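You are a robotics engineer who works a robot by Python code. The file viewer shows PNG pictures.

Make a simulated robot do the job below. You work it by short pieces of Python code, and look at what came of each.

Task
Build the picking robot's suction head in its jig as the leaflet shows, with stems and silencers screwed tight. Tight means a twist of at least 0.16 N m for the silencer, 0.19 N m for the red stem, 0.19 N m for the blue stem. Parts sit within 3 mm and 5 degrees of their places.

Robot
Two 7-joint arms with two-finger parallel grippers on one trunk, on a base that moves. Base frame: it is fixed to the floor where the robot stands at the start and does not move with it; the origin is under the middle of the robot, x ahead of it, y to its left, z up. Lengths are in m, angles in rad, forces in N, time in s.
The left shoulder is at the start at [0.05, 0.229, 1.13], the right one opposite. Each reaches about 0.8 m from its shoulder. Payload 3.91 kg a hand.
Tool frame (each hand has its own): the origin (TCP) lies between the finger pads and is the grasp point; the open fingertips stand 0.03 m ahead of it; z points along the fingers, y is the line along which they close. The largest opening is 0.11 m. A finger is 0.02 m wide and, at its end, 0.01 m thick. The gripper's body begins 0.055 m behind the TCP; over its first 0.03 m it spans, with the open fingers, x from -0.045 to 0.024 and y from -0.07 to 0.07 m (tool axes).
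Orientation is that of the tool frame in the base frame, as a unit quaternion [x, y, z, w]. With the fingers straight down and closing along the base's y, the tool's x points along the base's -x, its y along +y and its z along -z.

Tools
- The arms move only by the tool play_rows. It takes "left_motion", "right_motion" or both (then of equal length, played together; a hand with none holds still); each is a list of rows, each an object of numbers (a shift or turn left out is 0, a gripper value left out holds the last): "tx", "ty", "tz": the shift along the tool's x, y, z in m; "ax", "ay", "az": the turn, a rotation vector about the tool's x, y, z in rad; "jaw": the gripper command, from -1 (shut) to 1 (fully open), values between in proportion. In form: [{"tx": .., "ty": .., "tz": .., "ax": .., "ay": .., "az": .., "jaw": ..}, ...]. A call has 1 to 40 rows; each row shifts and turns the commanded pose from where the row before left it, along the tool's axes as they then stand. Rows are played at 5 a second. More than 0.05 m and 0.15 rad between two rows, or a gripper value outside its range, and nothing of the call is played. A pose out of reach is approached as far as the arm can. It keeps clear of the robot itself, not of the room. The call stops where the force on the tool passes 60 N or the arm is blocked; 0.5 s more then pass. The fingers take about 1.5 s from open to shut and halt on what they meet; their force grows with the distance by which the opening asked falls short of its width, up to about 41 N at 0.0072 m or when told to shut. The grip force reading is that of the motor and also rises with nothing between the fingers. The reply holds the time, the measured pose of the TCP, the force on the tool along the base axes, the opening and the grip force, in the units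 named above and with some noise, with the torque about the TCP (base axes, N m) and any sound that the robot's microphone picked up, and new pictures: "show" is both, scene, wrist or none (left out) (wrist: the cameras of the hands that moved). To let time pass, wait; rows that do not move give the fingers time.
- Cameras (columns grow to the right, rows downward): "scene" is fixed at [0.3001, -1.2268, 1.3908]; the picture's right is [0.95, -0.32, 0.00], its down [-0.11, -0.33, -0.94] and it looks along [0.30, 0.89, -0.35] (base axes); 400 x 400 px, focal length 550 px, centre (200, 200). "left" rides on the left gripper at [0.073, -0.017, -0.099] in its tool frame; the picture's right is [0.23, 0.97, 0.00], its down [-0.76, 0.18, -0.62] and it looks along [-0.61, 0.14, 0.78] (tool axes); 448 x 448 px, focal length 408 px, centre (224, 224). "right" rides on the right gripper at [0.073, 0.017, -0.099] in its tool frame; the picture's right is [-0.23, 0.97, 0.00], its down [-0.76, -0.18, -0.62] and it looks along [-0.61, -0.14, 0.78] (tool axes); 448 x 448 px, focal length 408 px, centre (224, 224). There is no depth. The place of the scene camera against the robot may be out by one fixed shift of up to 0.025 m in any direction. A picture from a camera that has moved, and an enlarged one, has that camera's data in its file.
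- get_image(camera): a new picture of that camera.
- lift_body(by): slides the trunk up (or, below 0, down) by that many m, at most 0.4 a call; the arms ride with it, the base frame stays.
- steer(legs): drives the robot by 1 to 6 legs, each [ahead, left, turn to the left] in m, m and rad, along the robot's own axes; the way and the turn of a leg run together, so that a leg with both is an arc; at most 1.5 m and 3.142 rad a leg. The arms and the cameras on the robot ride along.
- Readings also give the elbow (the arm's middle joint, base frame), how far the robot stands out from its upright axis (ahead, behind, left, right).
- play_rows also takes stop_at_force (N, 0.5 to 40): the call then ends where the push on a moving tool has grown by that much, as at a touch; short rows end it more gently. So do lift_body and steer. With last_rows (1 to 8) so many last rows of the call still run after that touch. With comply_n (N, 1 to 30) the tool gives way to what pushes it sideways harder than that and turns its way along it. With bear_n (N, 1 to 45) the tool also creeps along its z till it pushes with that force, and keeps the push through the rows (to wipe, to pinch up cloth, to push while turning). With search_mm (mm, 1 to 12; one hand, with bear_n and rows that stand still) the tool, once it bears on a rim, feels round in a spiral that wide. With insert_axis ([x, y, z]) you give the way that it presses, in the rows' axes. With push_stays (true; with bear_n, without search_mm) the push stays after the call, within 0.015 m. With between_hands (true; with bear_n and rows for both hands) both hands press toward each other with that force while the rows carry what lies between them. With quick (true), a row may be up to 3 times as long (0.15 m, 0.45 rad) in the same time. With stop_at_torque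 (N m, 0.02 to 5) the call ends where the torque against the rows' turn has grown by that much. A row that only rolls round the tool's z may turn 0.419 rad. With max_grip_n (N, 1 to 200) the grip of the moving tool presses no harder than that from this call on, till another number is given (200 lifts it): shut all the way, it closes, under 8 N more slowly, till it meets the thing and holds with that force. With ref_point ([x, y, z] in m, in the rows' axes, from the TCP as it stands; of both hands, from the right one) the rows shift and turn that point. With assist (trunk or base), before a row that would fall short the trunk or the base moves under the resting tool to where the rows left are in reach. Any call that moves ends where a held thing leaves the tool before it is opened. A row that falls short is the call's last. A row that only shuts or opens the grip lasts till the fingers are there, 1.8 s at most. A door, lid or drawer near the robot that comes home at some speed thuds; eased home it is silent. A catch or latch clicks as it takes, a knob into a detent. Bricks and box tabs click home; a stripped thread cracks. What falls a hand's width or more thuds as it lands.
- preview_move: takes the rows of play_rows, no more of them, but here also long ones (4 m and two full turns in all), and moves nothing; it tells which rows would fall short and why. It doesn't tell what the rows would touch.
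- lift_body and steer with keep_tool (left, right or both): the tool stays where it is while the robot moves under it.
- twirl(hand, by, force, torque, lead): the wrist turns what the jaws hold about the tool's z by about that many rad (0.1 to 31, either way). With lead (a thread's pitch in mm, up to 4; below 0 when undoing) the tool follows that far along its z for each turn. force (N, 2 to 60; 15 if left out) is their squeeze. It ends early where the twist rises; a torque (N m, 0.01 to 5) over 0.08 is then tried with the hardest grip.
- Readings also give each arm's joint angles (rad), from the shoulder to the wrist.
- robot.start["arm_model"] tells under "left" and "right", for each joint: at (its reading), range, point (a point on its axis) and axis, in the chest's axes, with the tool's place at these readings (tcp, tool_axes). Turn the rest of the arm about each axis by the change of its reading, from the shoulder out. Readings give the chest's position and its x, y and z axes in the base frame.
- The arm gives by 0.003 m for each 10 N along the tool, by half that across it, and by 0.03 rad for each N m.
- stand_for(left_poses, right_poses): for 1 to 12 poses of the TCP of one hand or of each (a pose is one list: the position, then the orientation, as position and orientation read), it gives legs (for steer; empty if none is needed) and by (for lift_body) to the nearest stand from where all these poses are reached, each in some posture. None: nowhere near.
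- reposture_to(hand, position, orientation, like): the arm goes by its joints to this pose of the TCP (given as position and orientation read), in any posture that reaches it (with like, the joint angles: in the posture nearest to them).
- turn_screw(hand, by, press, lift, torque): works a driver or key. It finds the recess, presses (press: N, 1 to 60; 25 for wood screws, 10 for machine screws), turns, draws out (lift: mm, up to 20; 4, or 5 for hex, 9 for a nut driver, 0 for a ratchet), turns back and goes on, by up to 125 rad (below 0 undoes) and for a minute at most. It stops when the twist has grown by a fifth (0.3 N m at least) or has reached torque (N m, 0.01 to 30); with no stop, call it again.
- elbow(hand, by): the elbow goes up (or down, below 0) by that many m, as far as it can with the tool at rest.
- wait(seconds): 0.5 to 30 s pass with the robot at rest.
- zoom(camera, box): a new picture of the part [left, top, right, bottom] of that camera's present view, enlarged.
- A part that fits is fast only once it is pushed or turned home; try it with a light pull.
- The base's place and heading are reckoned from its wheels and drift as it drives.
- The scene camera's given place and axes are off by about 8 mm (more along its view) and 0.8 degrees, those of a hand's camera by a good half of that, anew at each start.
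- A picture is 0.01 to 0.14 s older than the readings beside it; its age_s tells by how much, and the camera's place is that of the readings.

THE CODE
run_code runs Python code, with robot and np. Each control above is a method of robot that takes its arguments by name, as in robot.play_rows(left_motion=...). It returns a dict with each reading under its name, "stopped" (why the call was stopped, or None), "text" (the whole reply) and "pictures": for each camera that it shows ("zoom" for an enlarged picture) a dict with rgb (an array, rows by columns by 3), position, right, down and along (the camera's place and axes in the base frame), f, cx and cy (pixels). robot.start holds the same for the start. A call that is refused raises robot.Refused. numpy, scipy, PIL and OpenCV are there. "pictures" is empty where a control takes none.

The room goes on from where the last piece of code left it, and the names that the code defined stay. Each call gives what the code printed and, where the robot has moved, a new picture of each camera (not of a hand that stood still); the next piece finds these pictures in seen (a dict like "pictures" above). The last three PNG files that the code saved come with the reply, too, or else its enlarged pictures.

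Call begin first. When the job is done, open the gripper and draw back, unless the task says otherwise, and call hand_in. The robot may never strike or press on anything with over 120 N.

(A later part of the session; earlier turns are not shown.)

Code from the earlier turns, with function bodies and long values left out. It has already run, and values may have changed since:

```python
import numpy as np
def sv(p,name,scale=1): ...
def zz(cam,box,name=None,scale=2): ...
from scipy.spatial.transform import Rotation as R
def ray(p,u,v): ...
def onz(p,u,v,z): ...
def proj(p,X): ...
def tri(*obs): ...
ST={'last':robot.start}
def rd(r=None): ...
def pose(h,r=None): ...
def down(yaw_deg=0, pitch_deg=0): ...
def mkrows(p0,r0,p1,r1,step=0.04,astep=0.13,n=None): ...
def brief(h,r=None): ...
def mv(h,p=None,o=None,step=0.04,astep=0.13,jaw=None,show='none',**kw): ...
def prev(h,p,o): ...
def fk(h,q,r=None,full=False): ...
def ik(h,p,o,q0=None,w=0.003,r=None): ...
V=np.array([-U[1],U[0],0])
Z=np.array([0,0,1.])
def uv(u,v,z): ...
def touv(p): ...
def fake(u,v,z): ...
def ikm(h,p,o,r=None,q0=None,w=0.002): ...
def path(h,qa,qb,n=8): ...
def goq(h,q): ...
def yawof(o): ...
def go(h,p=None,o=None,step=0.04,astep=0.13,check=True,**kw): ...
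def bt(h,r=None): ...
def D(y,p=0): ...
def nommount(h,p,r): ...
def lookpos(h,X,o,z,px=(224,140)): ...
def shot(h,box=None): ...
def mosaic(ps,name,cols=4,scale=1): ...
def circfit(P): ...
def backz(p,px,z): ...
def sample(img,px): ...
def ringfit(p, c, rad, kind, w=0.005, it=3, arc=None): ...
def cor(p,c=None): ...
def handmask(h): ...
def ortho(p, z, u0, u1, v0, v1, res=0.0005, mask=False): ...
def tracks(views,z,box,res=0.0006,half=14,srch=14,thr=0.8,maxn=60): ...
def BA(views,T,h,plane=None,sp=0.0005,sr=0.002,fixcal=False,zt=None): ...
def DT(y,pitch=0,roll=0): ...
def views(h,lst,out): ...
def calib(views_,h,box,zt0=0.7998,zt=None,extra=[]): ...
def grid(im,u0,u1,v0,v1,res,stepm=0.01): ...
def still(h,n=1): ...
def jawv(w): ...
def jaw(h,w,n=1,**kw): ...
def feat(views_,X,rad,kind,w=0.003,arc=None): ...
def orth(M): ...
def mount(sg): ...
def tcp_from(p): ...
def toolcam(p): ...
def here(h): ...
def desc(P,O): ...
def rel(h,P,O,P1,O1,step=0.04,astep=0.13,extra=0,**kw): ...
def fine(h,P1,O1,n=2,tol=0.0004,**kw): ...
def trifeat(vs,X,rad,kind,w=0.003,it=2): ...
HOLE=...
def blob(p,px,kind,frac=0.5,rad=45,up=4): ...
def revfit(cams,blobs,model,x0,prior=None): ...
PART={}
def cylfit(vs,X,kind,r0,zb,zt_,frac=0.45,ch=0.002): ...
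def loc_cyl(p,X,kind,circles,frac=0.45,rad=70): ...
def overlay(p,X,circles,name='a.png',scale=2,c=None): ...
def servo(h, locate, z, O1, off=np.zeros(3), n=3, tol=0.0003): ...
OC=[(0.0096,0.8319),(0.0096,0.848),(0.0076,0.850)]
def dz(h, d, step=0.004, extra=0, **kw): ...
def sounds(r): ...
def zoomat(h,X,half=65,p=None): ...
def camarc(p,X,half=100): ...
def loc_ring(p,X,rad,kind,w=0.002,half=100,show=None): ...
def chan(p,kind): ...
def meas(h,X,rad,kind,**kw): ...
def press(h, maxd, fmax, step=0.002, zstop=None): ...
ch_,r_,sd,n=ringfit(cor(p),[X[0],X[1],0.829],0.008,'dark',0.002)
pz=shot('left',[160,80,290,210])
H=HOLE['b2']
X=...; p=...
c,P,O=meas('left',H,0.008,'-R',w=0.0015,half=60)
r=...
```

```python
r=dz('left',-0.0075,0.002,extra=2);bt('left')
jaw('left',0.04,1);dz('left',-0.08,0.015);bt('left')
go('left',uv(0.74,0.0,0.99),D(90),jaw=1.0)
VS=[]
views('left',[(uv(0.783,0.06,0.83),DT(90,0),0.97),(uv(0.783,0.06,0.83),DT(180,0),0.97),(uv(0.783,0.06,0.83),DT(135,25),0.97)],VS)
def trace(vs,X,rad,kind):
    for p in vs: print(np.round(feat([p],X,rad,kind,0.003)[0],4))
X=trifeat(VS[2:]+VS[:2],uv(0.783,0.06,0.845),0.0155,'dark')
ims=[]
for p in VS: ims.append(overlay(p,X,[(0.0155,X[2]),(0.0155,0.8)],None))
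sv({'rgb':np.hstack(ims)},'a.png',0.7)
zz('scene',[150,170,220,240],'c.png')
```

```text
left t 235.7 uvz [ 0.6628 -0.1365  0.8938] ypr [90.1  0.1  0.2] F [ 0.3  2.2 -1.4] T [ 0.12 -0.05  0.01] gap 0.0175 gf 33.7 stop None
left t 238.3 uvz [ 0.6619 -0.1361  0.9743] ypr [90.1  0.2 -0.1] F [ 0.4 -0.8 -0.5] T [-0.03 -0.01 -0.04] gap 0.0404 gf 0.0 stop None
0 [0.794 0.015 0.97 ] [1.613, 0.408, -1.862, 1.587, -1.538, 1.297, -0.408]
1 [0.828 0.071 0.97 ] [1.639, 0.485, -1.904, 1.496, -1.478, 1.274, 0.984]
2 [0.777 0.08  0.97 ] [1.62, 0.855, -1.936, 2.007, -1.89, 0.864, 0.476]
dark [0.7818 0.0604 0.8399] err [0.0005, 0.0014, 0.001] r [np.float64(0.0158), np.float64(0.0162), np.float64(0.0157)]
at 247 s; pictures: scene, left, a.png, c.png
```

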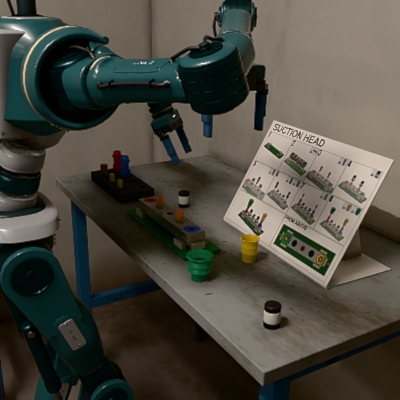

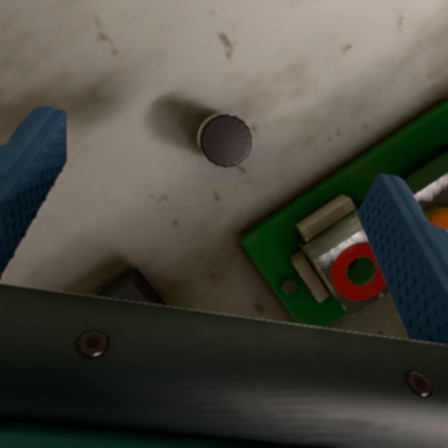

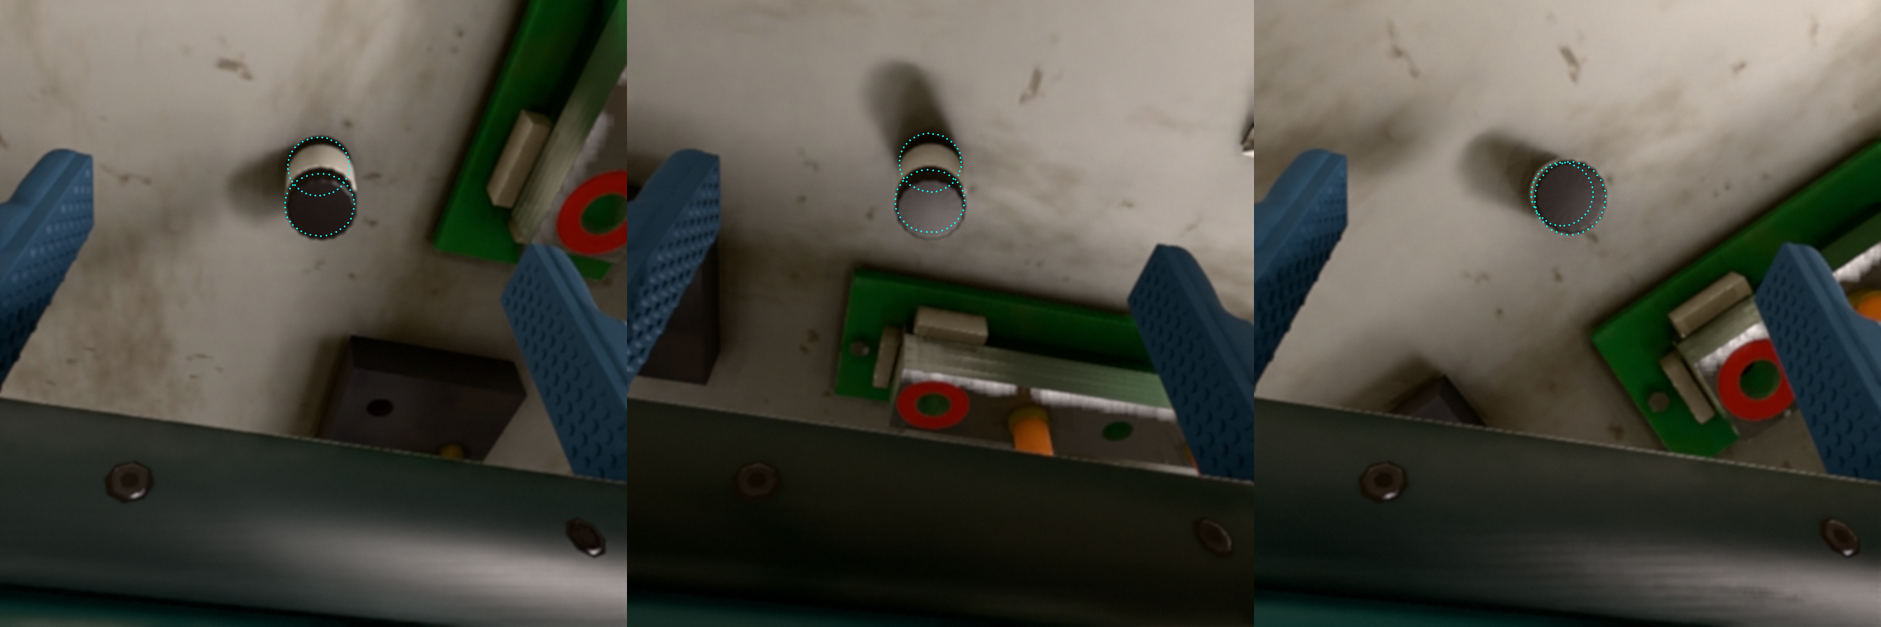

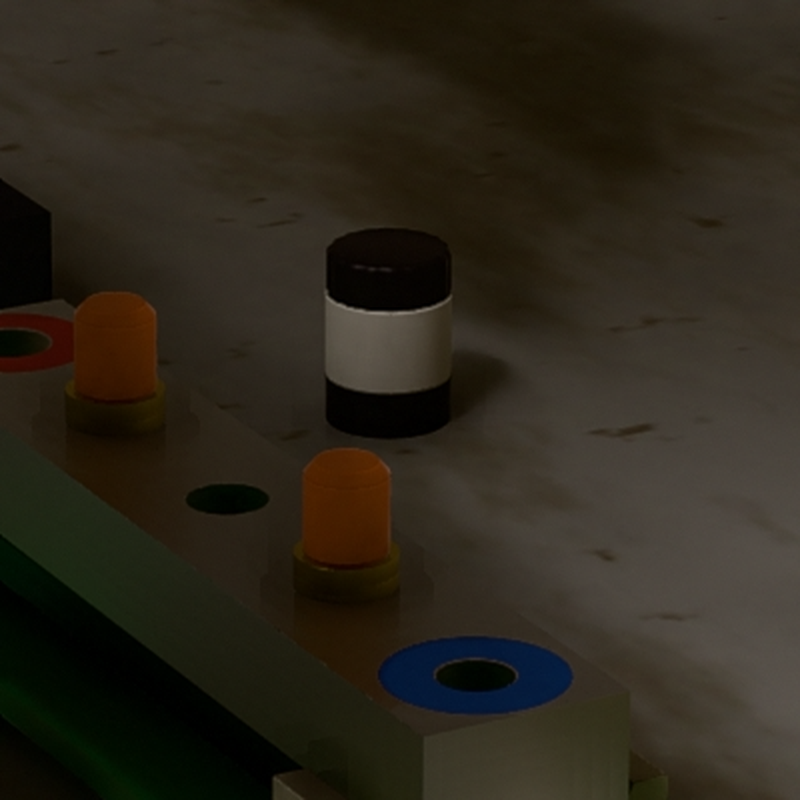

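```python
PART['s1']=uv(0.7815,0.0605,0.8435)
X=PART['s1']
go('left',[X[0],X[1],0.95],D(90),jaw=jawv(0.055));go('left',[X[0],X[1],0.885],D(90))
def loc_far(p,X,rad,kind,w=0.002,half=110,show=None,zh=65):
    pz=zoomat(p['h'],X,half=zh,p=p);a=camarc(p,X,half);c,r_,sd,n=ringfit(cor(pz),X,rad,kind,w,arc=(a[0]+180,a[1]+180))
    print('  ring r %.4f sd %.5f n %d'%(r_,sd,n),end='')
    if show: overlay(pz,c,[(r_,c[2]),(r_,0.8)],show)
    return c
P,O,p,X=servo('left',lambda p:loc_far(p,PART['s1']-Z*0.0015,0.016,'dark',0.003,100,'a.png',90),0.885,D(90),n=2,tol=0.0005)
```

```text
ring r 0.0159 sd 0.00018 n 70 servo [0.7815 0.0618 0.842 ] d [ 1.36  1.4  -0.68] ang [0.11 0.35 0.14]
  ring r 0.0158 sd 0.00019 n 70 servo [0.782  0.0624 0.842 ] d [-0.84 -0.07  0.79] ang [-0.02 -0.16  0.15]
  ring r 0.0158 sd 0.00018 n 70 servo [0.7804 0.062  0.842 ] d [-0.4   0.43 -0.22] ang [ 0.05 -0.14  0.16]
at 251 s; pictures: scene, left, a.png
```

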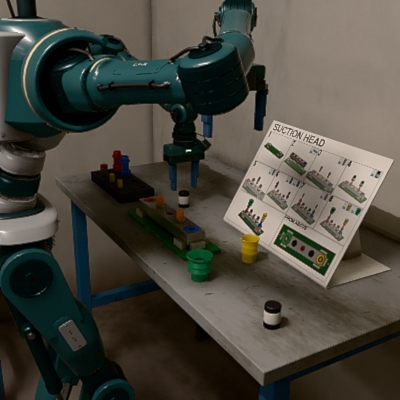

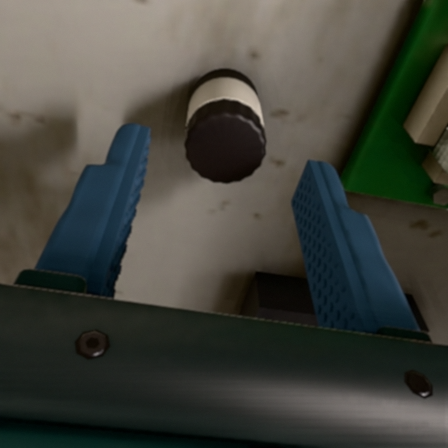

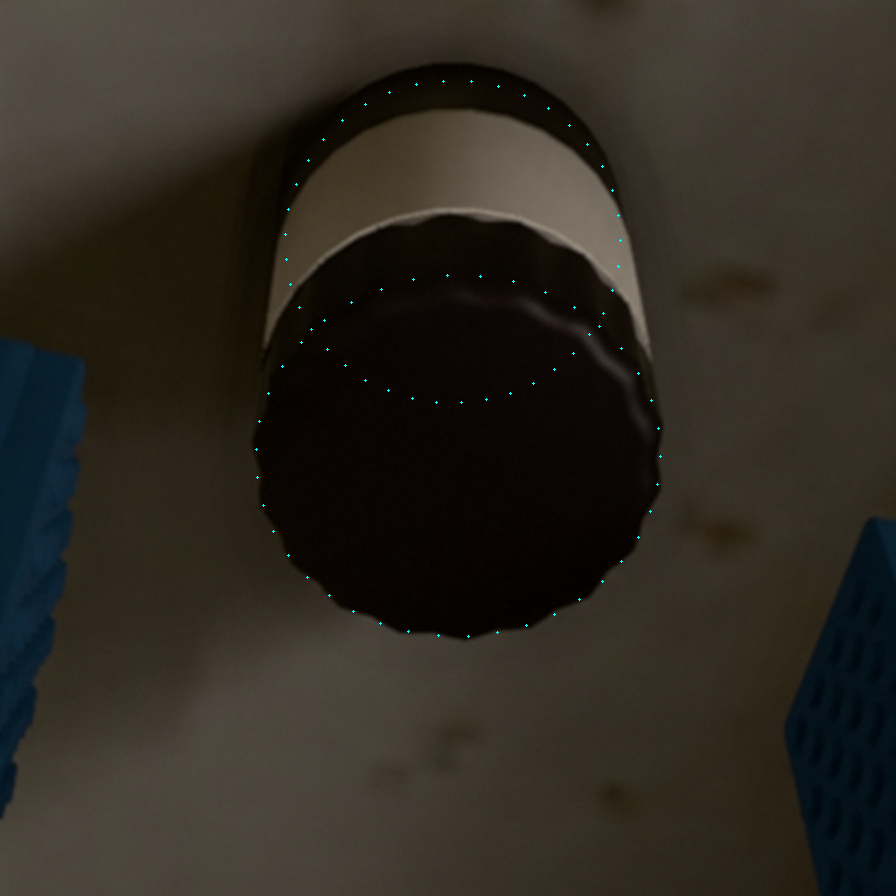

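```python
T=np.array([X[0],X[1],0.848])-V*0.0015
r=rel('left',P,O,T,O,step=0.004,stop_at_force=4);bt('left')
assert not r['stopped']
r=jaw('left',0,2,max_grip_n=30);bt('left');sounds(r)
pg=shot('left');Pg,Og=tcp_from(pg);print(desc(Pg,Og))
r=dz('left',-0.10,0.012,extra=2);bt('left');sounds(r)
pz=shot('left',[135,90,315,270]);hz=Pg[2]-0.8004
overlay(pz,[0,0],[(0.016,hz),(0.016,hz-0.045)],'a.png',2,toolcam(pz));print(hz)
zz('scene',[150,130,220,200],'c.png')
```

```text
left t 253.0 uvz [0.7807 0.0601 0.8488] ypr [89.9 -0.1  0.2] F [0.4 1.1 0.4] T [0.01 0.04 0.  ] gap 0.0549 gf 0.0 stop None
left t 254.6 uvz [0.7807 0.06   0.8488] ypr [90.5 -0.   0.2] F [ 0.3  1.  -0.3] T [-0.03 -0.03  0.  ] gap 0.0307 gf 28.5 stop None
uvz [0.781  0.0586 0.8476] ypr [90.41  0.07  0.15]
left t 257.0 uvz [0.7818 0.0606 0.9494] ypr [90.5 -0.   0.2] F [-0.3  0.1 -0.7] T [0.02 0.04 0.  ] gap 0.0307 gf 28.2 stop None
0.04715841232368412
at 257 s; pictures: scene, left, a.png, c.png
```

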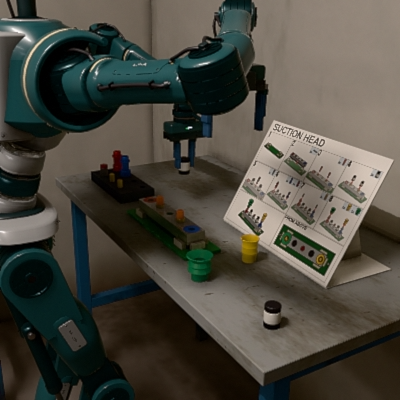

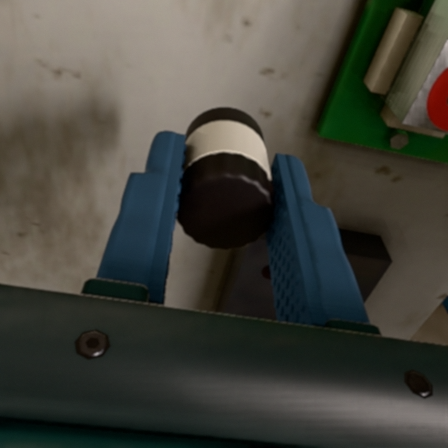

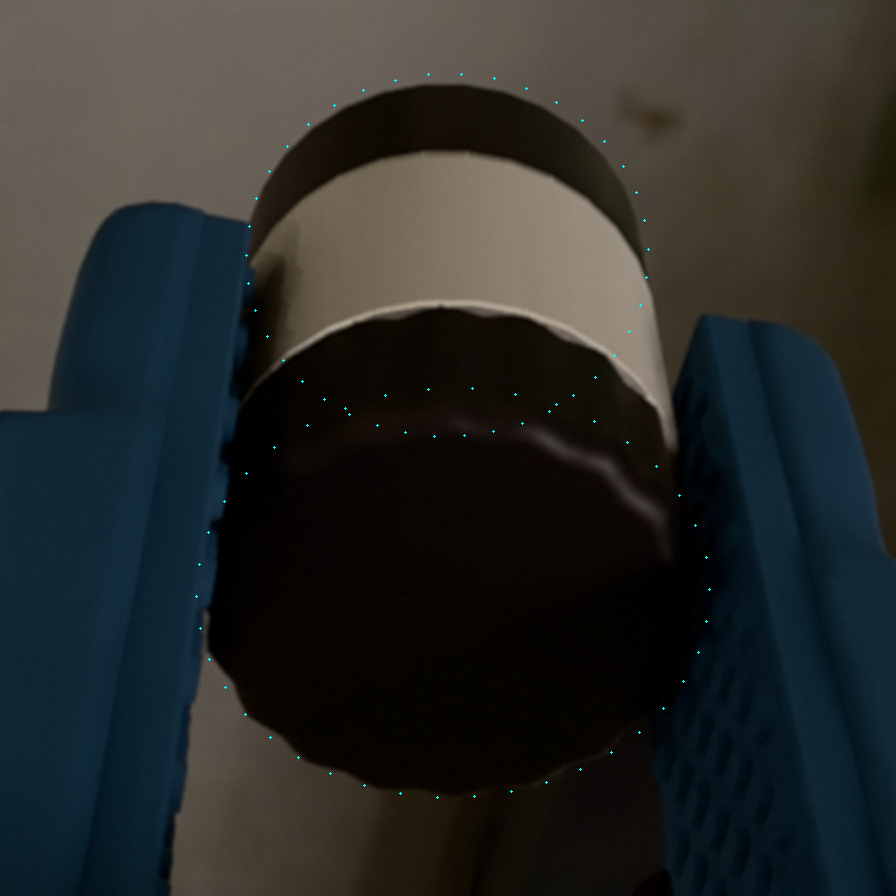

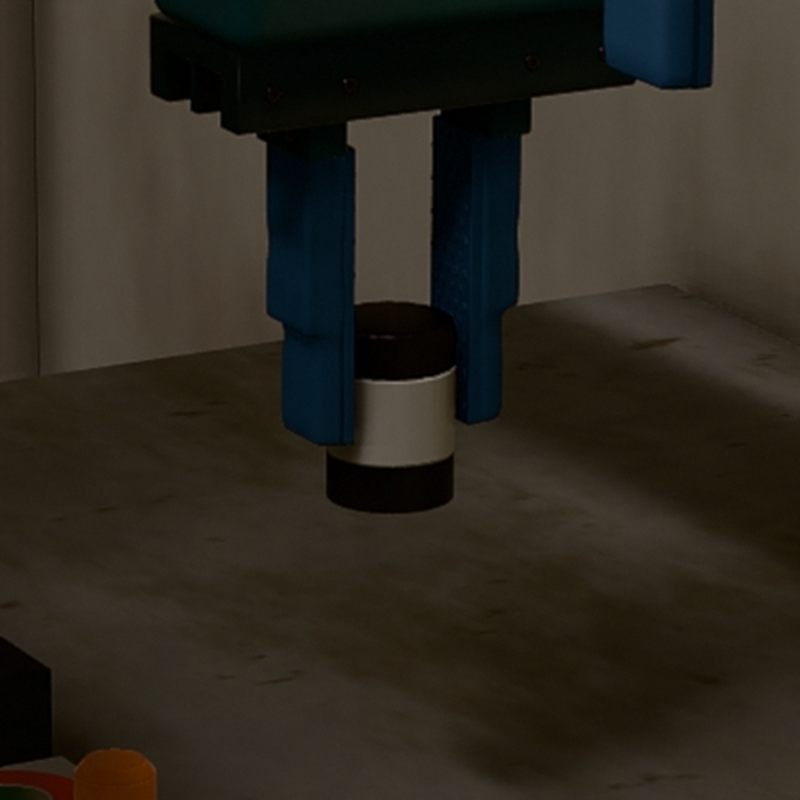

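```python
H=HOLE['b1']
go('left',[H[0],H[1],0.965],D(90));go('left',[H[0],H[1],0.945],D(90))
P,O,p,X=servo('left',lambda p:loc_ring(p,H+Z*0.0005,0.0095,'red',0.0012,70,'a.png'),0.942,D(90),off=np.array([-0.0003,0.0,0]),n=3,tol=0.0005)
zz('scene',[130,160,200,230],'c.png');print(ST['last']['text'])
```

```text
ring r 0.0094 sd 0.00003 n 70 servo [ 0.6624 -0.0246  0.86  ] d [-1.61 -0.73 -1.13] ang [ 0.11 -0.13  0.15]
  ring r 0.0094 sd 0.00003 n 70 servo [ 0.6635 -0.0251  0.86  ] d [-1.14 -0.39 -0.41] ang [-0.32  0.5   0.14]
  ring r 0.0095 sd 0.00002 n 70 servo [ 0.6619 -0.0252  0.86  ] d [ 0.52  0.26 -0.83] ang [-0.25  0.49  0.2 ]
  ring r 0.0095 sd 0.00003 n 70 servo [ 0.6626 -0.0258  0.86  ] d [0.67 0.17 0.12] ang [-0.18  0.44  0.15]
clock: 260.5
left_position: [0.6547, 0.1049, 0.9417]
left_orientation: [0.773, -0.635, 0.002, -0.005]
left_ft_force: [-1.1, 0.3, -0.2]
left_torque: [-0.03, 0.01, -0.01]
left_finger_gap: 0.0307
left_finger_force: 27.6
left_joint angles: [1.676, 0.321, -2.016, 2.005, -1.663, 1.161, 0.105]
left_elbow: [0.6043, 0.3747, 1.2545]
right_position: [0.7176, -0.223, 1.1503]
right_orientation: [0.634, 0.774, 0.0, 0.002]
right_ft_force: [-0.6, -0.2, 0.7]
right_torque: [0.0, 0.02, -0.01]
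right_finger_gap: 0.1098
right_finger_force: 0.0
right_joint angles: [1.943, 1.29, -1.576, 2.187, -1.281, 1.796, -0.637]
right_elbow: [0.5765, -0.4814, 1.2685]
left joints allow a turn about the tool's z of: [2.967, -2.967]
trunk travel left (down, up): [-0.451, 0.052]
robot x, y, heading: [0.3278, 0.0032, 0.199]
stands out: [0.408, 0.295, 0.373, 0.583]
chest position: [0.3267, 0.0023, 1.2316]
chest axes: [[0.9793, 0.2022, 0.0], [-0.2022, 0.9793, 0.0], [0.0, 0.0, 1.0]]
stops so far: 1
at 261 s; pictures: scene, left, a.png, c.png
```

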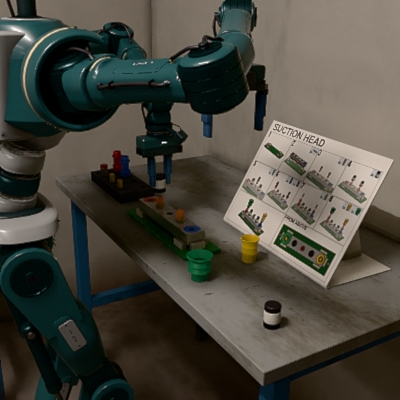

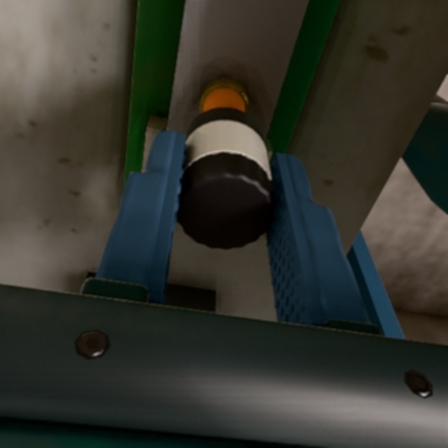

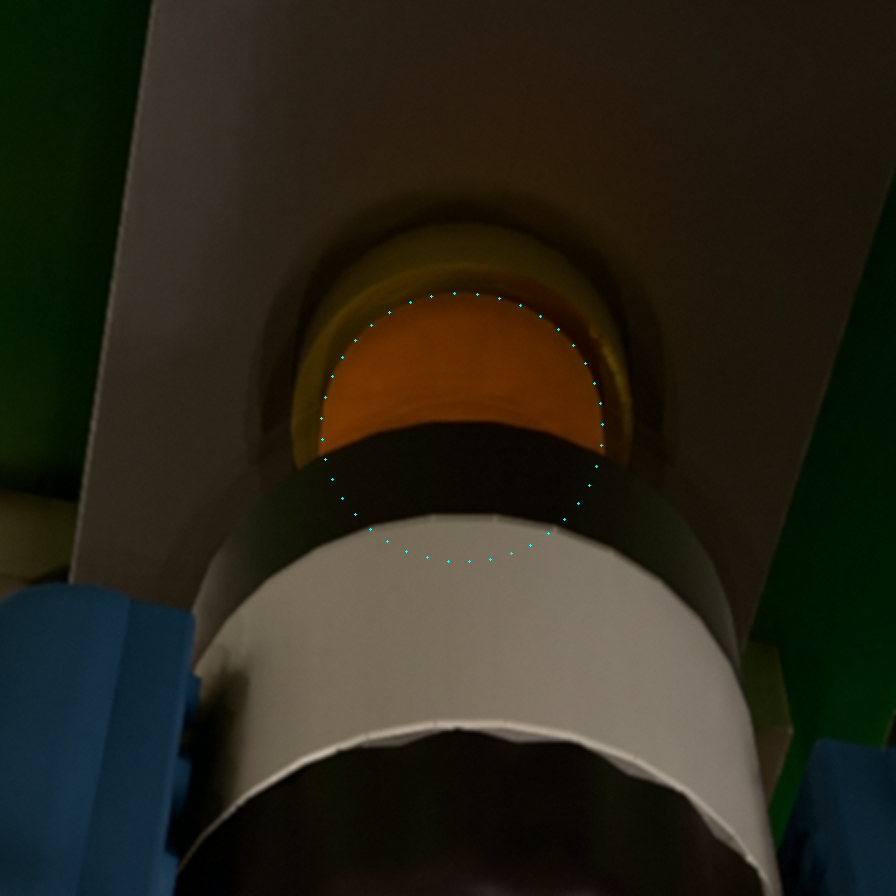

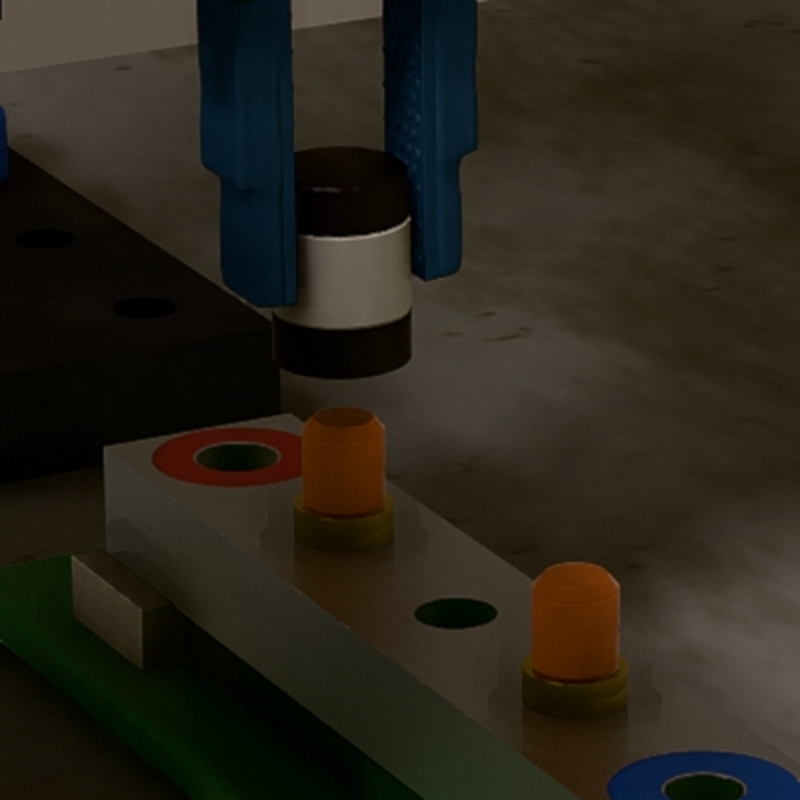

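```python
def servo(h,locate,z,O1,off=np.zeros(3),n=4,tol=0.0004,atol=0.25):
    # bring the tool's axis (+off, tool axes) onto the located point, TCP at height z
    for i in range(n+1):
        P,O,p=here(h);X=locate(p);Or=pose(h)[1]
        Om=O*R.from_rotvec((O.inv()*Or).as_rotvec()*0.4)
        e=O.inv().apply(X-P)-off;av=(O1*Om.inv()).as_rotvec();tl=np.degrees(np.linalg.norm(av[:2]))
        print(' servo',touv(X),'e(tool) %s dz %.1f'%(np.round(e[:2]*1000,2),(z-P[2])*1000),'ang',np.round(np.degrees(av),2))
        if (np.linalg.norm(e[:2])<tol and tl<atol and abs(z-P[2])<0.002) or i==n: break
        On=R.from_rotvec(av*(0.7 if tl>atol*0.7 else 0))*O
        dzz=z-P[2] if abs(z-P[2])>0.001 else 0
        L=X[2]-(P[2]+dzz);a=On.apply([0,0,1]);T=X-a*(L/a[2])-On.apply(off)*[1,1,0]
        T[:2]=P[:2]+(T[:2]-P[:2])*(1 if np.linalg.norm(T[:2]-P[:2])>0.0012 else 0.75)
        rel(h,P,O,T,On,extra=1)
    return P,O,p,X
P,O,p,X=servo('left',lambda p:loc_ring(p,H+Z*0.0005,0.0095,'red',0.0012,70),0.940,D(90),off=np.array([-0.0005,0.0,0]))
r=dz('left',0.045,0.002,stop_at_force=3);bt('left');sounds(r)
P,O,p=here('left');print(desc(P,O))
zz('scene',[130,160,200,230],'c.png')
```

```text
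ring r 0.0095 sd 0.00003 n 70 servo [ 0.6626 -0.0258  0.86  ] e(tool) [0.16 0.  ] dz -1.9 ang [-0.23  0.48  0.13]
  ring r 0.0094 sd 0.00003 n 70 servo [ 0.6633 -0.0261  0.86  ] e(tool) [ 1.07 -0.13] dz -0.1 ang [ 0.07 -0.22  0.13]
  ring r 0.0095 sd 0.00003 n 70 servo [ 0.6631 -0.0249  0.86  ] e(tool) [-0.07 -0.45] dz -0.6 ang [ 0.07 -0.22  0.12]
  ring r 0.0094 sd 0.00003 n 70 servo [ 0.6629 -0.0266  0.86  ] e(tool) [-0.14  0.72] dz -0.2 ang [-0.37  0.01 -0.52]
  ring r 0.0095 sd 0.00003 n 70 servo [ 0.663  -0.0262  0.86  ] e(tool) [-1.38 -0.47] dz -1.2 ang [0.26 0.36 0.16]
STOPPED: stopped in row 20 (left hand): the force on the tool changed by as much as was asked; the commanded pose now l
left t 266.9 uvz [ 0.6624 -0.0238  0.9048] ypr [89.9  0.1 -0.1] F [2.  0.4 0.2] T [-0.04  0.18 -0.01] gap 0.0308 gf 23.0 stop stopped in row 20 (left hand): the force on the tool changed by as much as was asked; the commanded pose now lies on the row's line, as far along as the tool got
  > stopped in row 20 (left hand): the force on the tool changed by as much as was asked; the commanded pose now lies on the row's line, as far along as the tool got
uvz [ 0.6615 -0.0269  0.9046] ypr [90.01  0.13 -0.02]
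at 267 s; pictures: scene, left, c.png
```

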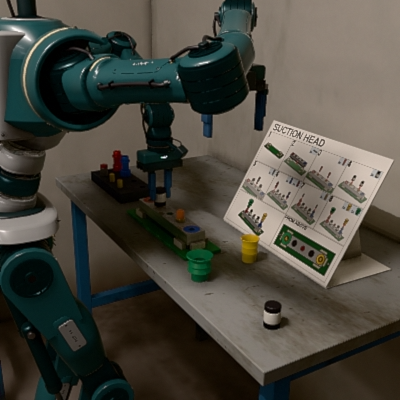

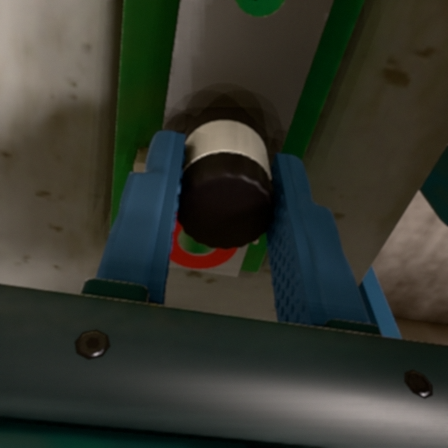

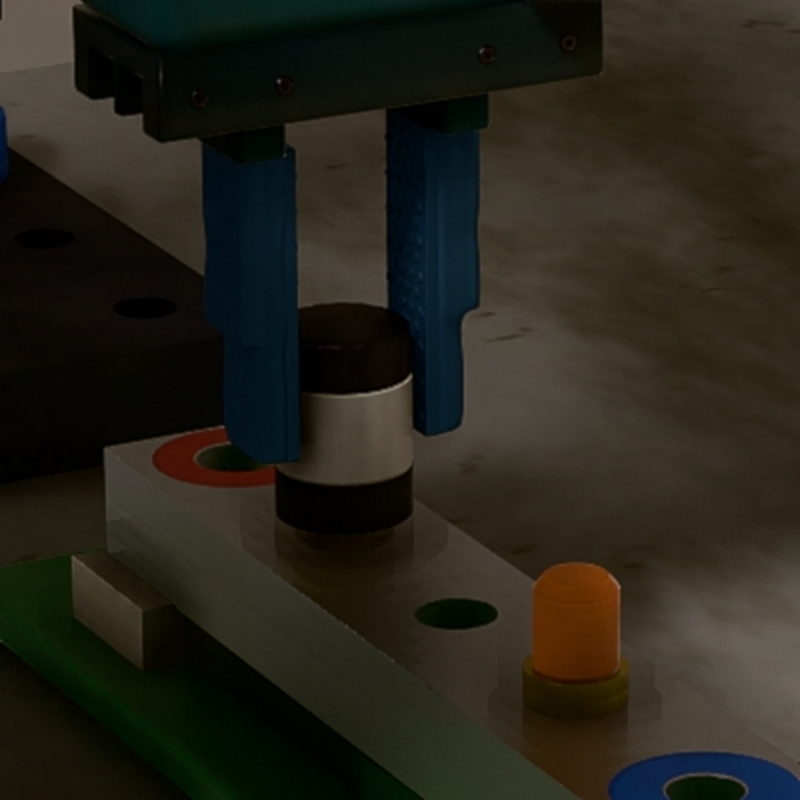

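```python
def st(h,tag=''):
    r=ST['last'];P,O,p=here(h)
    print(tag,desc(P,O),'zr %.4f'%r[h+'_position'][2],'F',np.round(touv(r[h+'_ft_force']),1),'T',np.round(touv(r[h+'_torque']),2),r[h+'_finger_gap'],r[h+'_finger_force']);sounds(r);return P,O
rd(robot.play_rows(left_motion=[{'ty':-0.0005},{},{}]));st('left')
rd(robot.play_rows(left_motion=[{}]*6,bear_n=4));st('left')
zs0=zz('scene',[145,185,180,220],'a.png')
for i in range(3):
    r=rd(robot.play_rows(left_motion=[{'az':0.2}]*4+[{},{}],bear_n=4,stop_at_torque=0.15));st('left',i)
    if r['stopped']: break
zs1=zz('scene',[145,185,180,220],'b.png')
```

```text
uvz [ 0.6617 -0.027   0.9045] ypr [90.01  0.09  0.1 ] zr 0.9047 F [1.4 3.7 1.2] T [-0.03  0.23  0.04] 0.0308 23.3
 uvz [ 0.6617 -0.027   0.9045] ypr [90.02  0.08  0.09] zr 0.9047 F [0.6 3.9 4. ] T [-0.    0.25  0.  ] 0.0308 24.2
0 uvz [ 0.6624 -0.0259  0.904 ] ypr [44.15  0.12  0.03] zr 0.9044 F [1.2 2.6 2.9] T [0.13 0.22 0.05] 0.0308 23.2
1 uvz [ 0.6623 -0.0262  0.9043] ypr [358.19  -0.02   0.26] zr 0.9037 F [-2.   5.8  2. ] T [-0.17 -0.1   0.03] 0.0308 23.2
2 uvz [ 0.6622 -0.0246  0.9036] ypr [312.58  -0.07   0.15] zr 0.9029 F [-0.5  7.6  4.2] T [-0.13  0.06  0.05] 0.0308 23.5
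at 273 s; pictures: scene, left, a.png, b.png
```

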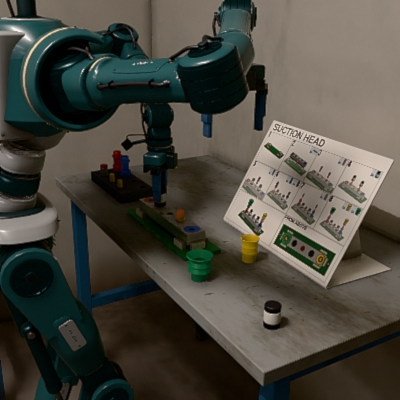

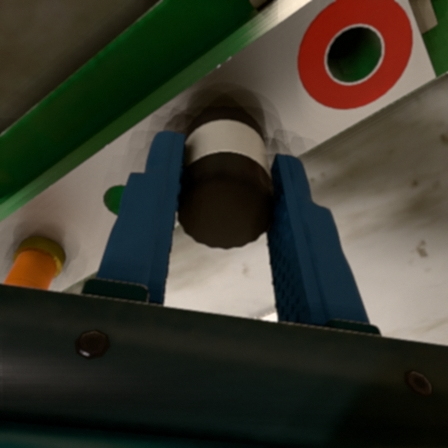

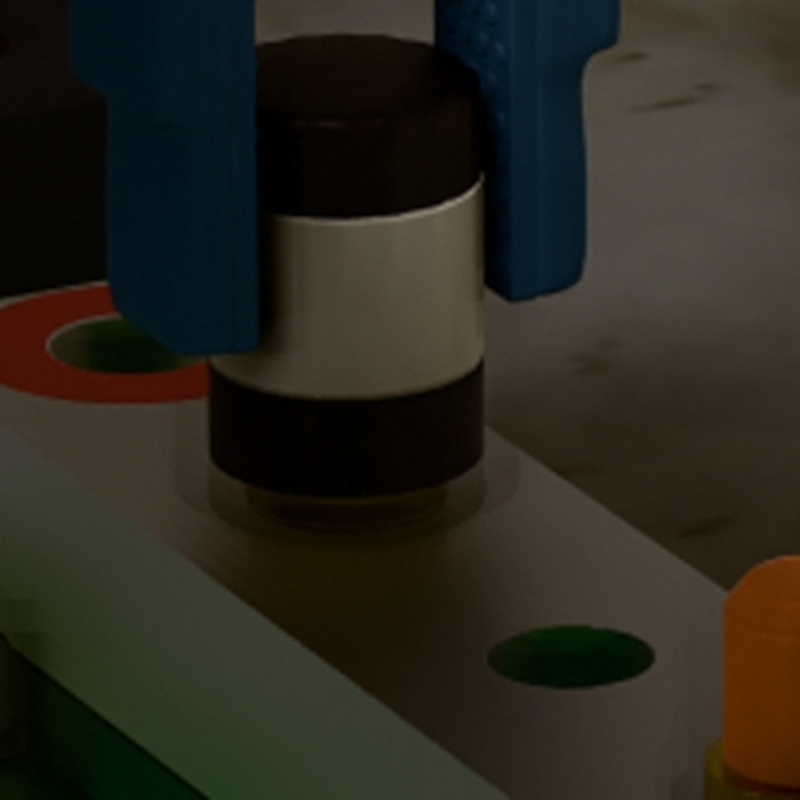

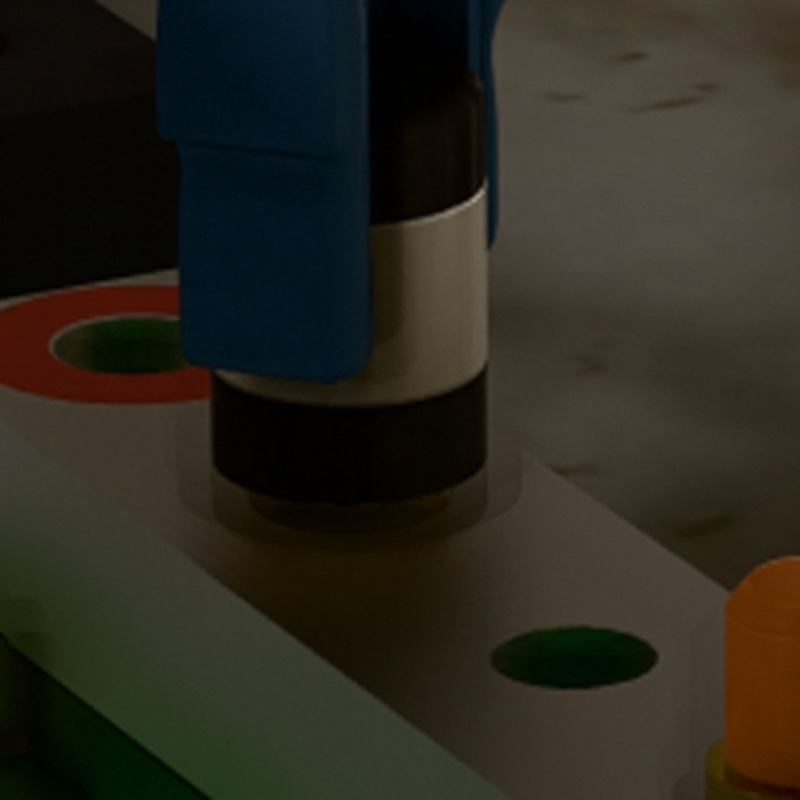

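```python
def ease(h,n=3,k=0.00013,tol=1.2,fz=None):
    for i in range(n):
        r=rd(robot.wait(seconds=0.5));F=np.array(r[h+'_ft_force']);print('  ease F',np.round(touv(F),1))
        d=F*k*[1,1,0]
        if fz is not None: d[2]=(F[2]-fz)*0.00028
        if np.linalg.norm(F[:2])<tol and (fz is None or abs(F[2]-fz)<1.2): break
        t=pose(h)[1].inv().apply(d);rd(robot.play_rows(**{h+'_motion':[{'tx':float(t[0]),'ty':float(t[1]),'tz':float(t[2])},{},{}]}))
ease('left')
r=rd(robot.twirl(hand='left',by=20,force=15,torque=0.22,lead=2));st('left')
zs1=zz('scene',[145,185,180,220],'b.png')
```

```text
ease F [0.8 6.9 3.6]
  ease F [-0.9  3.1  2.7]
  ease F [-0.2  3.5  3.1]
 uvz [ 0.6633 -0.0249  0.9   ] ypr [292.02  -0.13  -0.72] zr 0.9001 F [-0.4 -0.   0.3] T [-0.01  0.    0.01] 0.048 0.1
  > fingers rolled: 16.057
  > strokes: 6
at 337 s; pictures: scene, left, b.png
```

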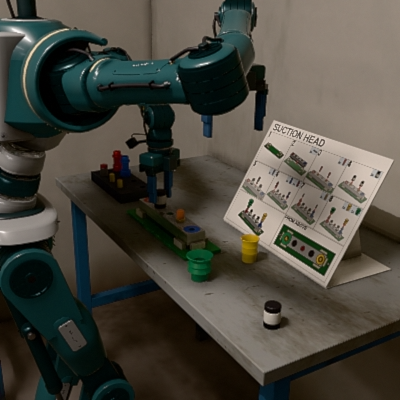

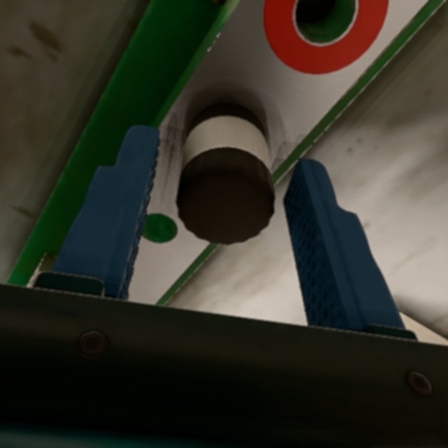

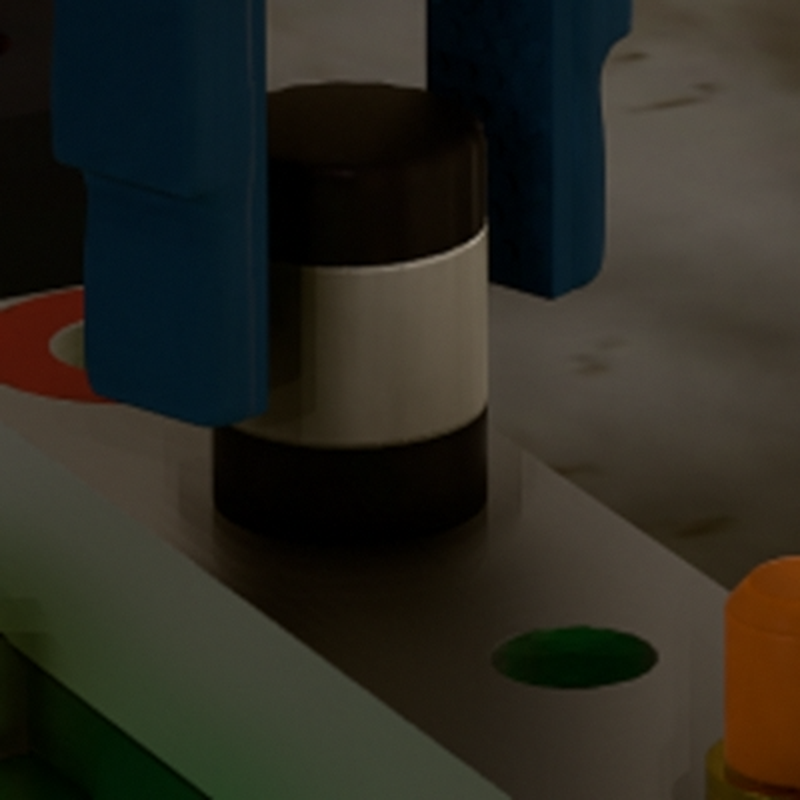

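```python
print(r['text']);print({k:v for k,v in r.items() if k not in('text','pictures')})
```

```text
clock: 336.8
left_position: [0.6556, 0.106, 0.9001]
left_orientation: [0.474, 0.881, -0.006, 0.0]
left_ft_force: [-0.4, -0.1, 0.3]
left_mean force: [-0.04, -0.09, -0.21]
left_torque: [-0.01, 0.0, 0.01]
left_finger_gap: 0.048
left_finger_force: 0.1
left_joint angles: [1.445, 0.365, -1.908, 1.941, -1.82, 1.255, -2.698]
left_elbow: [0.5961, 0.3857, 1.1878]
right_position: [0.7176, -0.223, 1.1503]
right_orientation: [0.634, 0.774, 0.0, 0.002]
right_ft_force: [0.2, -0.4, 0.8]
right_mean force: [0.08, -0.02, 0.01]
right_torque: [0.01, 0.0, 0.01]
right_finger_gap: 0.1098
right_finger_force: 0.0
right_joint angles: [1.946, 1.288, -1.574, 2.185, -1.276, 1.799, -0.637]
right_elbow: [0.5765, -0.4795, 1.268]
trunk travel left (down, up): [-0.451, 0.052]
robot x, y, heading: [0.3278, 0.0032, 0.199]
stands out: [0.408, 0.295, 0.384, 0.583]
chest position: [0.3265, 0.0022, 1.2291]
chest axes: [[0.9793, 0.2022, 0.0], [-0.2022, 0.9793, 0.0], [0.0, 0.0, 1.0]]
stops so far: 1
fingers rolled: 16.057
strokes: 6
{'stopped': None, 'clock': 336.8, 'left_position': [0.6556, 0.106, 0.9001], 'left_orientation': [0.474, 0.881, -0.006, 0.0], 'left_ft_force': [-0.4, -0.1, 0.3], 'left_mean force': [-0.04, -0.09, -0.21], 'left_torque': [-0.01, 0.0, 0.01], 'left_finger_gap': 0.048, 'left_finger_force': 0.1, 'left_joint angles': [1.445, 0.365, -1.908, 1.941, -1.82, 1.255, -2.698], 'left_elbow': [0.5961, 0.3857, 1.1878], 'right_position': [0.7176, -0.223, 1.1503], 'right_orientation': [0.634, 0.774, 0.0, 0.002], 'right_ft_force': [0.2, -0.4, 0.8], 'right_mean force': [0.08, -0.02, 0.01], 'right_torque': [0.01, 0.0, 0.01], 'right_finger_gap': 0.1098, 'right_finger_force': 0.0, 'right_joint angles': [1.946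, 1.288, -1.574, 2.185, -1.276, 1.799, -0.637], 'right_elbow': [0.5765, -0.4795, 1.268], 'trunk travel left (down, up)': [-0.451, 0.052], 'robot x, y, heading': [0.3278, 0.0032, 0.199], 'stands out': [0.408, 0.295, 0.384, 0.583], 'chest position': [0.3265, 0.0022, 1.2291], 'chest axes': [[0.9793, 0.2022, 0.0], [-0.2022, 0.9793, 0.0], [0.0, 0.0, 1.0]], 'stops so far': 1, 'fingers rolled': 16.057, 'strokes': 6}
at 337 s; pictures: none, as the robot has not moved
```

```python
def tz_(h,n=3):
    T=[];F=[]
    for i in range(n):
        r=rd(robot.wait(seconds=0.5));T.append(r[h+'_torque']);F.append(r[h+'_ft_force'])
    return touv(np.mean(T,0)),touv(np.mean(F,0))
def torque_up(h,target,step=0.015,maxn=25):
    y0=yawof(pose(h)[1]);T0,F0=tz_(h,4);print('  start T',np.round(T0,3),'F',np.round(F0,1))
    for i in range(maxn):
        r=rd(robot.play_rows(**{h+'_motion':[{'az':step},{}]}));sounds(r)
        T,F=tz_(h,3);print('  cmd %.3f turned %.3f Tz %.3f'%((i+1)*step,np.radians((y0-yawof(pose(h)[1])+180)%360-180),T[2]),'Txy',np.round(T[:2],2),'F',np.round(F,1),r[h+'_finger_gap'])
        if T[2]>=target: return True
    return False
rd(robot.play_rows(left_motion=[{'az':-0.35}]*6+[{}]))
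P,O,p=fine('left',uv(0.6632,-0.0248,0.900),D(52),n=1)
jaw('left',0,2,max_grip_n=200);st('left');ease('left',2)
ok=torque_up('left',0.21,0.015,12);print(ok)
```

```text
fine uvz [ 0.6622 -0.0245  0.9018] ypr [52.05  0.29 -0.36]
 uvz [ 0.6631 -0.0257  0.9009] ypr [51.93  0.33 -0.29] zr 0.9010 F [ 0.6 -0.7 -0.2] T [-0.05 -0.07  0.  ] 0.031 41.1
  ease F [ 2.2 -0.7  0. ]
  ease F [ 1.3  0.  -0.6]
  start T [-0.01  -0.051 -0.012] F [ 0.1 -0.9  0. ]
  cmd 0.015 turned 0.016 Tz 0.070 Txy [ 0.02 -0.04] F [-0.1 -0.1  0.3] 0.0309
  cmd 0.030 turned 0.029 Tz 0.077 Txy [ 0.05 -0.  ] F [-0.3  0.4  2.2] 0.0309
  cmd 0.045 turned 0.047 Tz 0.110 Txy [ 0.03 -0.02] F [-0.2 -0.   2.7] 0.0309
  cmd 0.060 turned 0.058 Tz 0.110 Txy [ 0.04 -0.01] F [-0.8  0.3  2.9] 0.0309
  cmd 0.075 turned 0.073 Tz 0.107 Txy [ 0.03 -0.02] F [-0.7  0.4  2. ] 0.0309
  cmd 0.090 turned 0.088 Tz 0.120 Txy [0.03 0.  ] F [-0.4 -0.1  2.8] 0.0309
  cmd 0.105 turned 0.102 Tz 0.140 Txy [ 0.17 -0.09] F [ 0.1 -0.1  2.6] 0.0309
  cmd 0.120 turned 0.116 Tz 0.100 Txy [ 0.04 -0.03] F [0.1 0.7 2.5] 0.0309
  cmd 0.135 turned 0.129 Tz 0.133 Txy [ 0.03 -0.02] F [-0.4 -0.6  3.2] 0.0309
  cmd 0.150 turned 0.150 Tz 0.150 Txy [ 0.08 -0.01] F [-0.5  0.3  2.9] 0.0309
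  cmd 0.165 turned 0.166 Tz 0.167 Txy [ 0.17 -0.1 ] F [-0.5 -0.7  0.1] 0.0309
  cmd 0.180 turned 0.176 Tz 0.133 Txy [ 0.03 -0.03] F [-0.2 -0.6  0.3] 0.0309
False
at 369 s; pictures: scene, left
```

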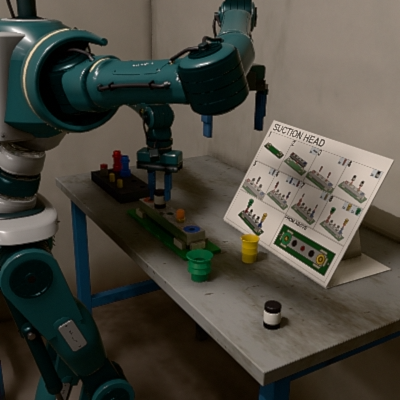

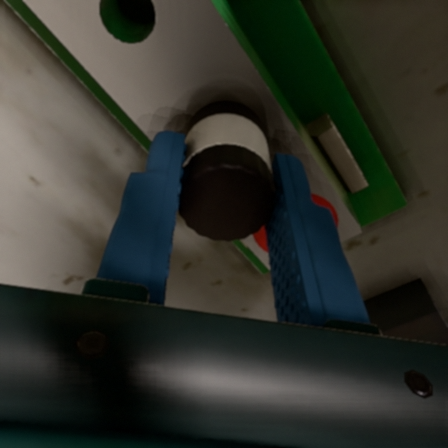

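```python
def enh(p,g=0.5):
    a=np.asarray(p['rgb']).astype(float)/255;return (255*a**g).astype(np.uint8)
za=shot('left',[160,125,290,255])
ok=torque_up('left',0.21,0.03,8);print(ok)
zb=shot('left',[160,125,290,255])
sv({'rgb':np.hstack([enh(za),enh(zb)])},'a.png',1.7)
```

```text
start T [ 0.05 -0.02  0.1 ] F [-0.  -0.5  0.4]
  cmd 0.030 turned 0.030 Tz 0.187 Txy [0.05 0.01] F [-0.5  0.3  2.7] 0.0309
  cmd 0.060 turned 0.060 Tz 0.217 Txy [ 0.02 -0.  ] F [-0.5  0.6  2.5] 0.0309
True
at 375 s; pictures: scene, left, a.png
```

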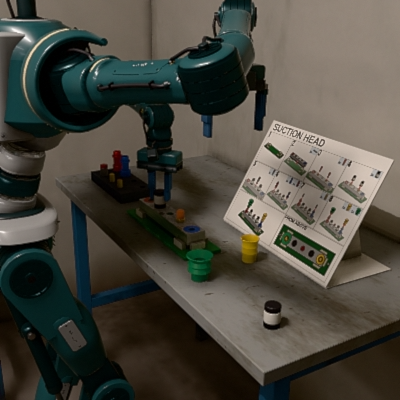

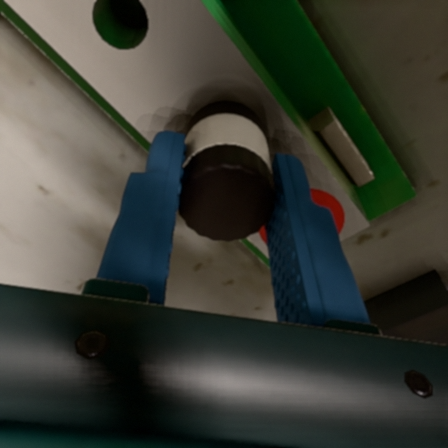

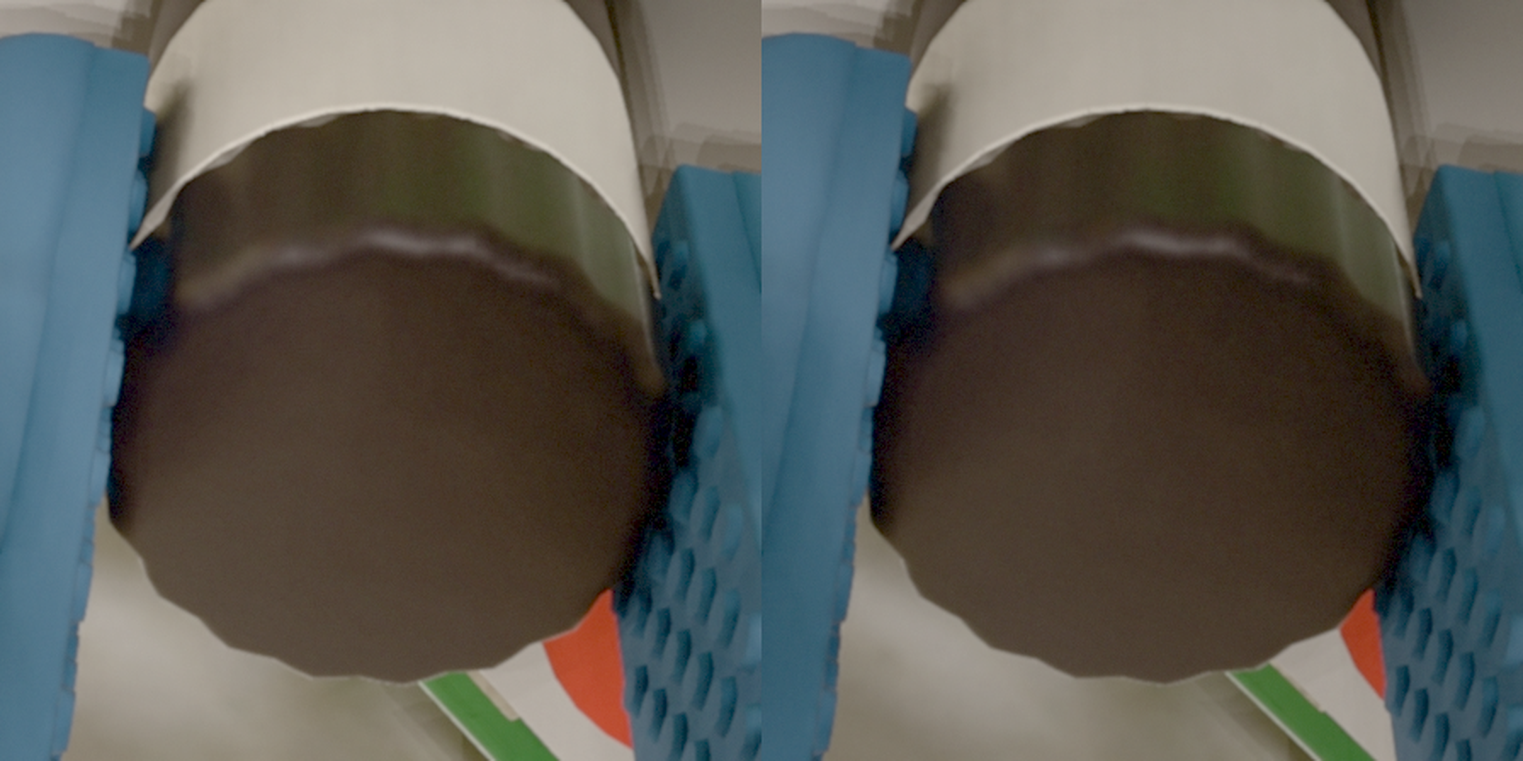

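```python
ok=torque_up('left',0.24,0.03,2);print(ok)
jaw('left',0.055,1);st('left')
dz('left',-0.10,0.02);bt('left')
zz('scene',[145,185,180,220],'b.png')
```

```text
start T [0.011 0.018 0.17 ] F [-0.8  0.3  2.4]
  cmd 0.030 turned 0.031 Tz 0.233 Txy [ 0.19 -0.06] F [-0.3  0.4  2.6] 0.0309
  cmd 0.060 turned 0.059 Tz 0.203 Txy [0.04 0.02] F [-0.3  0.6  2.8] 0.0309
False
 uvz [ 0.662  -0.0255  0.8996] ypr [34.45 -0.02 -0.18] zr 0.9005 F [-0.3 -0.4  0.1] T [ 0.   -0.03 -0.01] 0.0547 0.2
left t 383.1 uvz [ 0.6626 -0.0224  1.002 ] ypr [34.6 -0.2 -0.2] F [0.1 0.4 0.7] T [0.02 0.01 0.01] gap 0.0547 gf 0.0 stop None
at 383 s; pictures: scene, left, b.png
```

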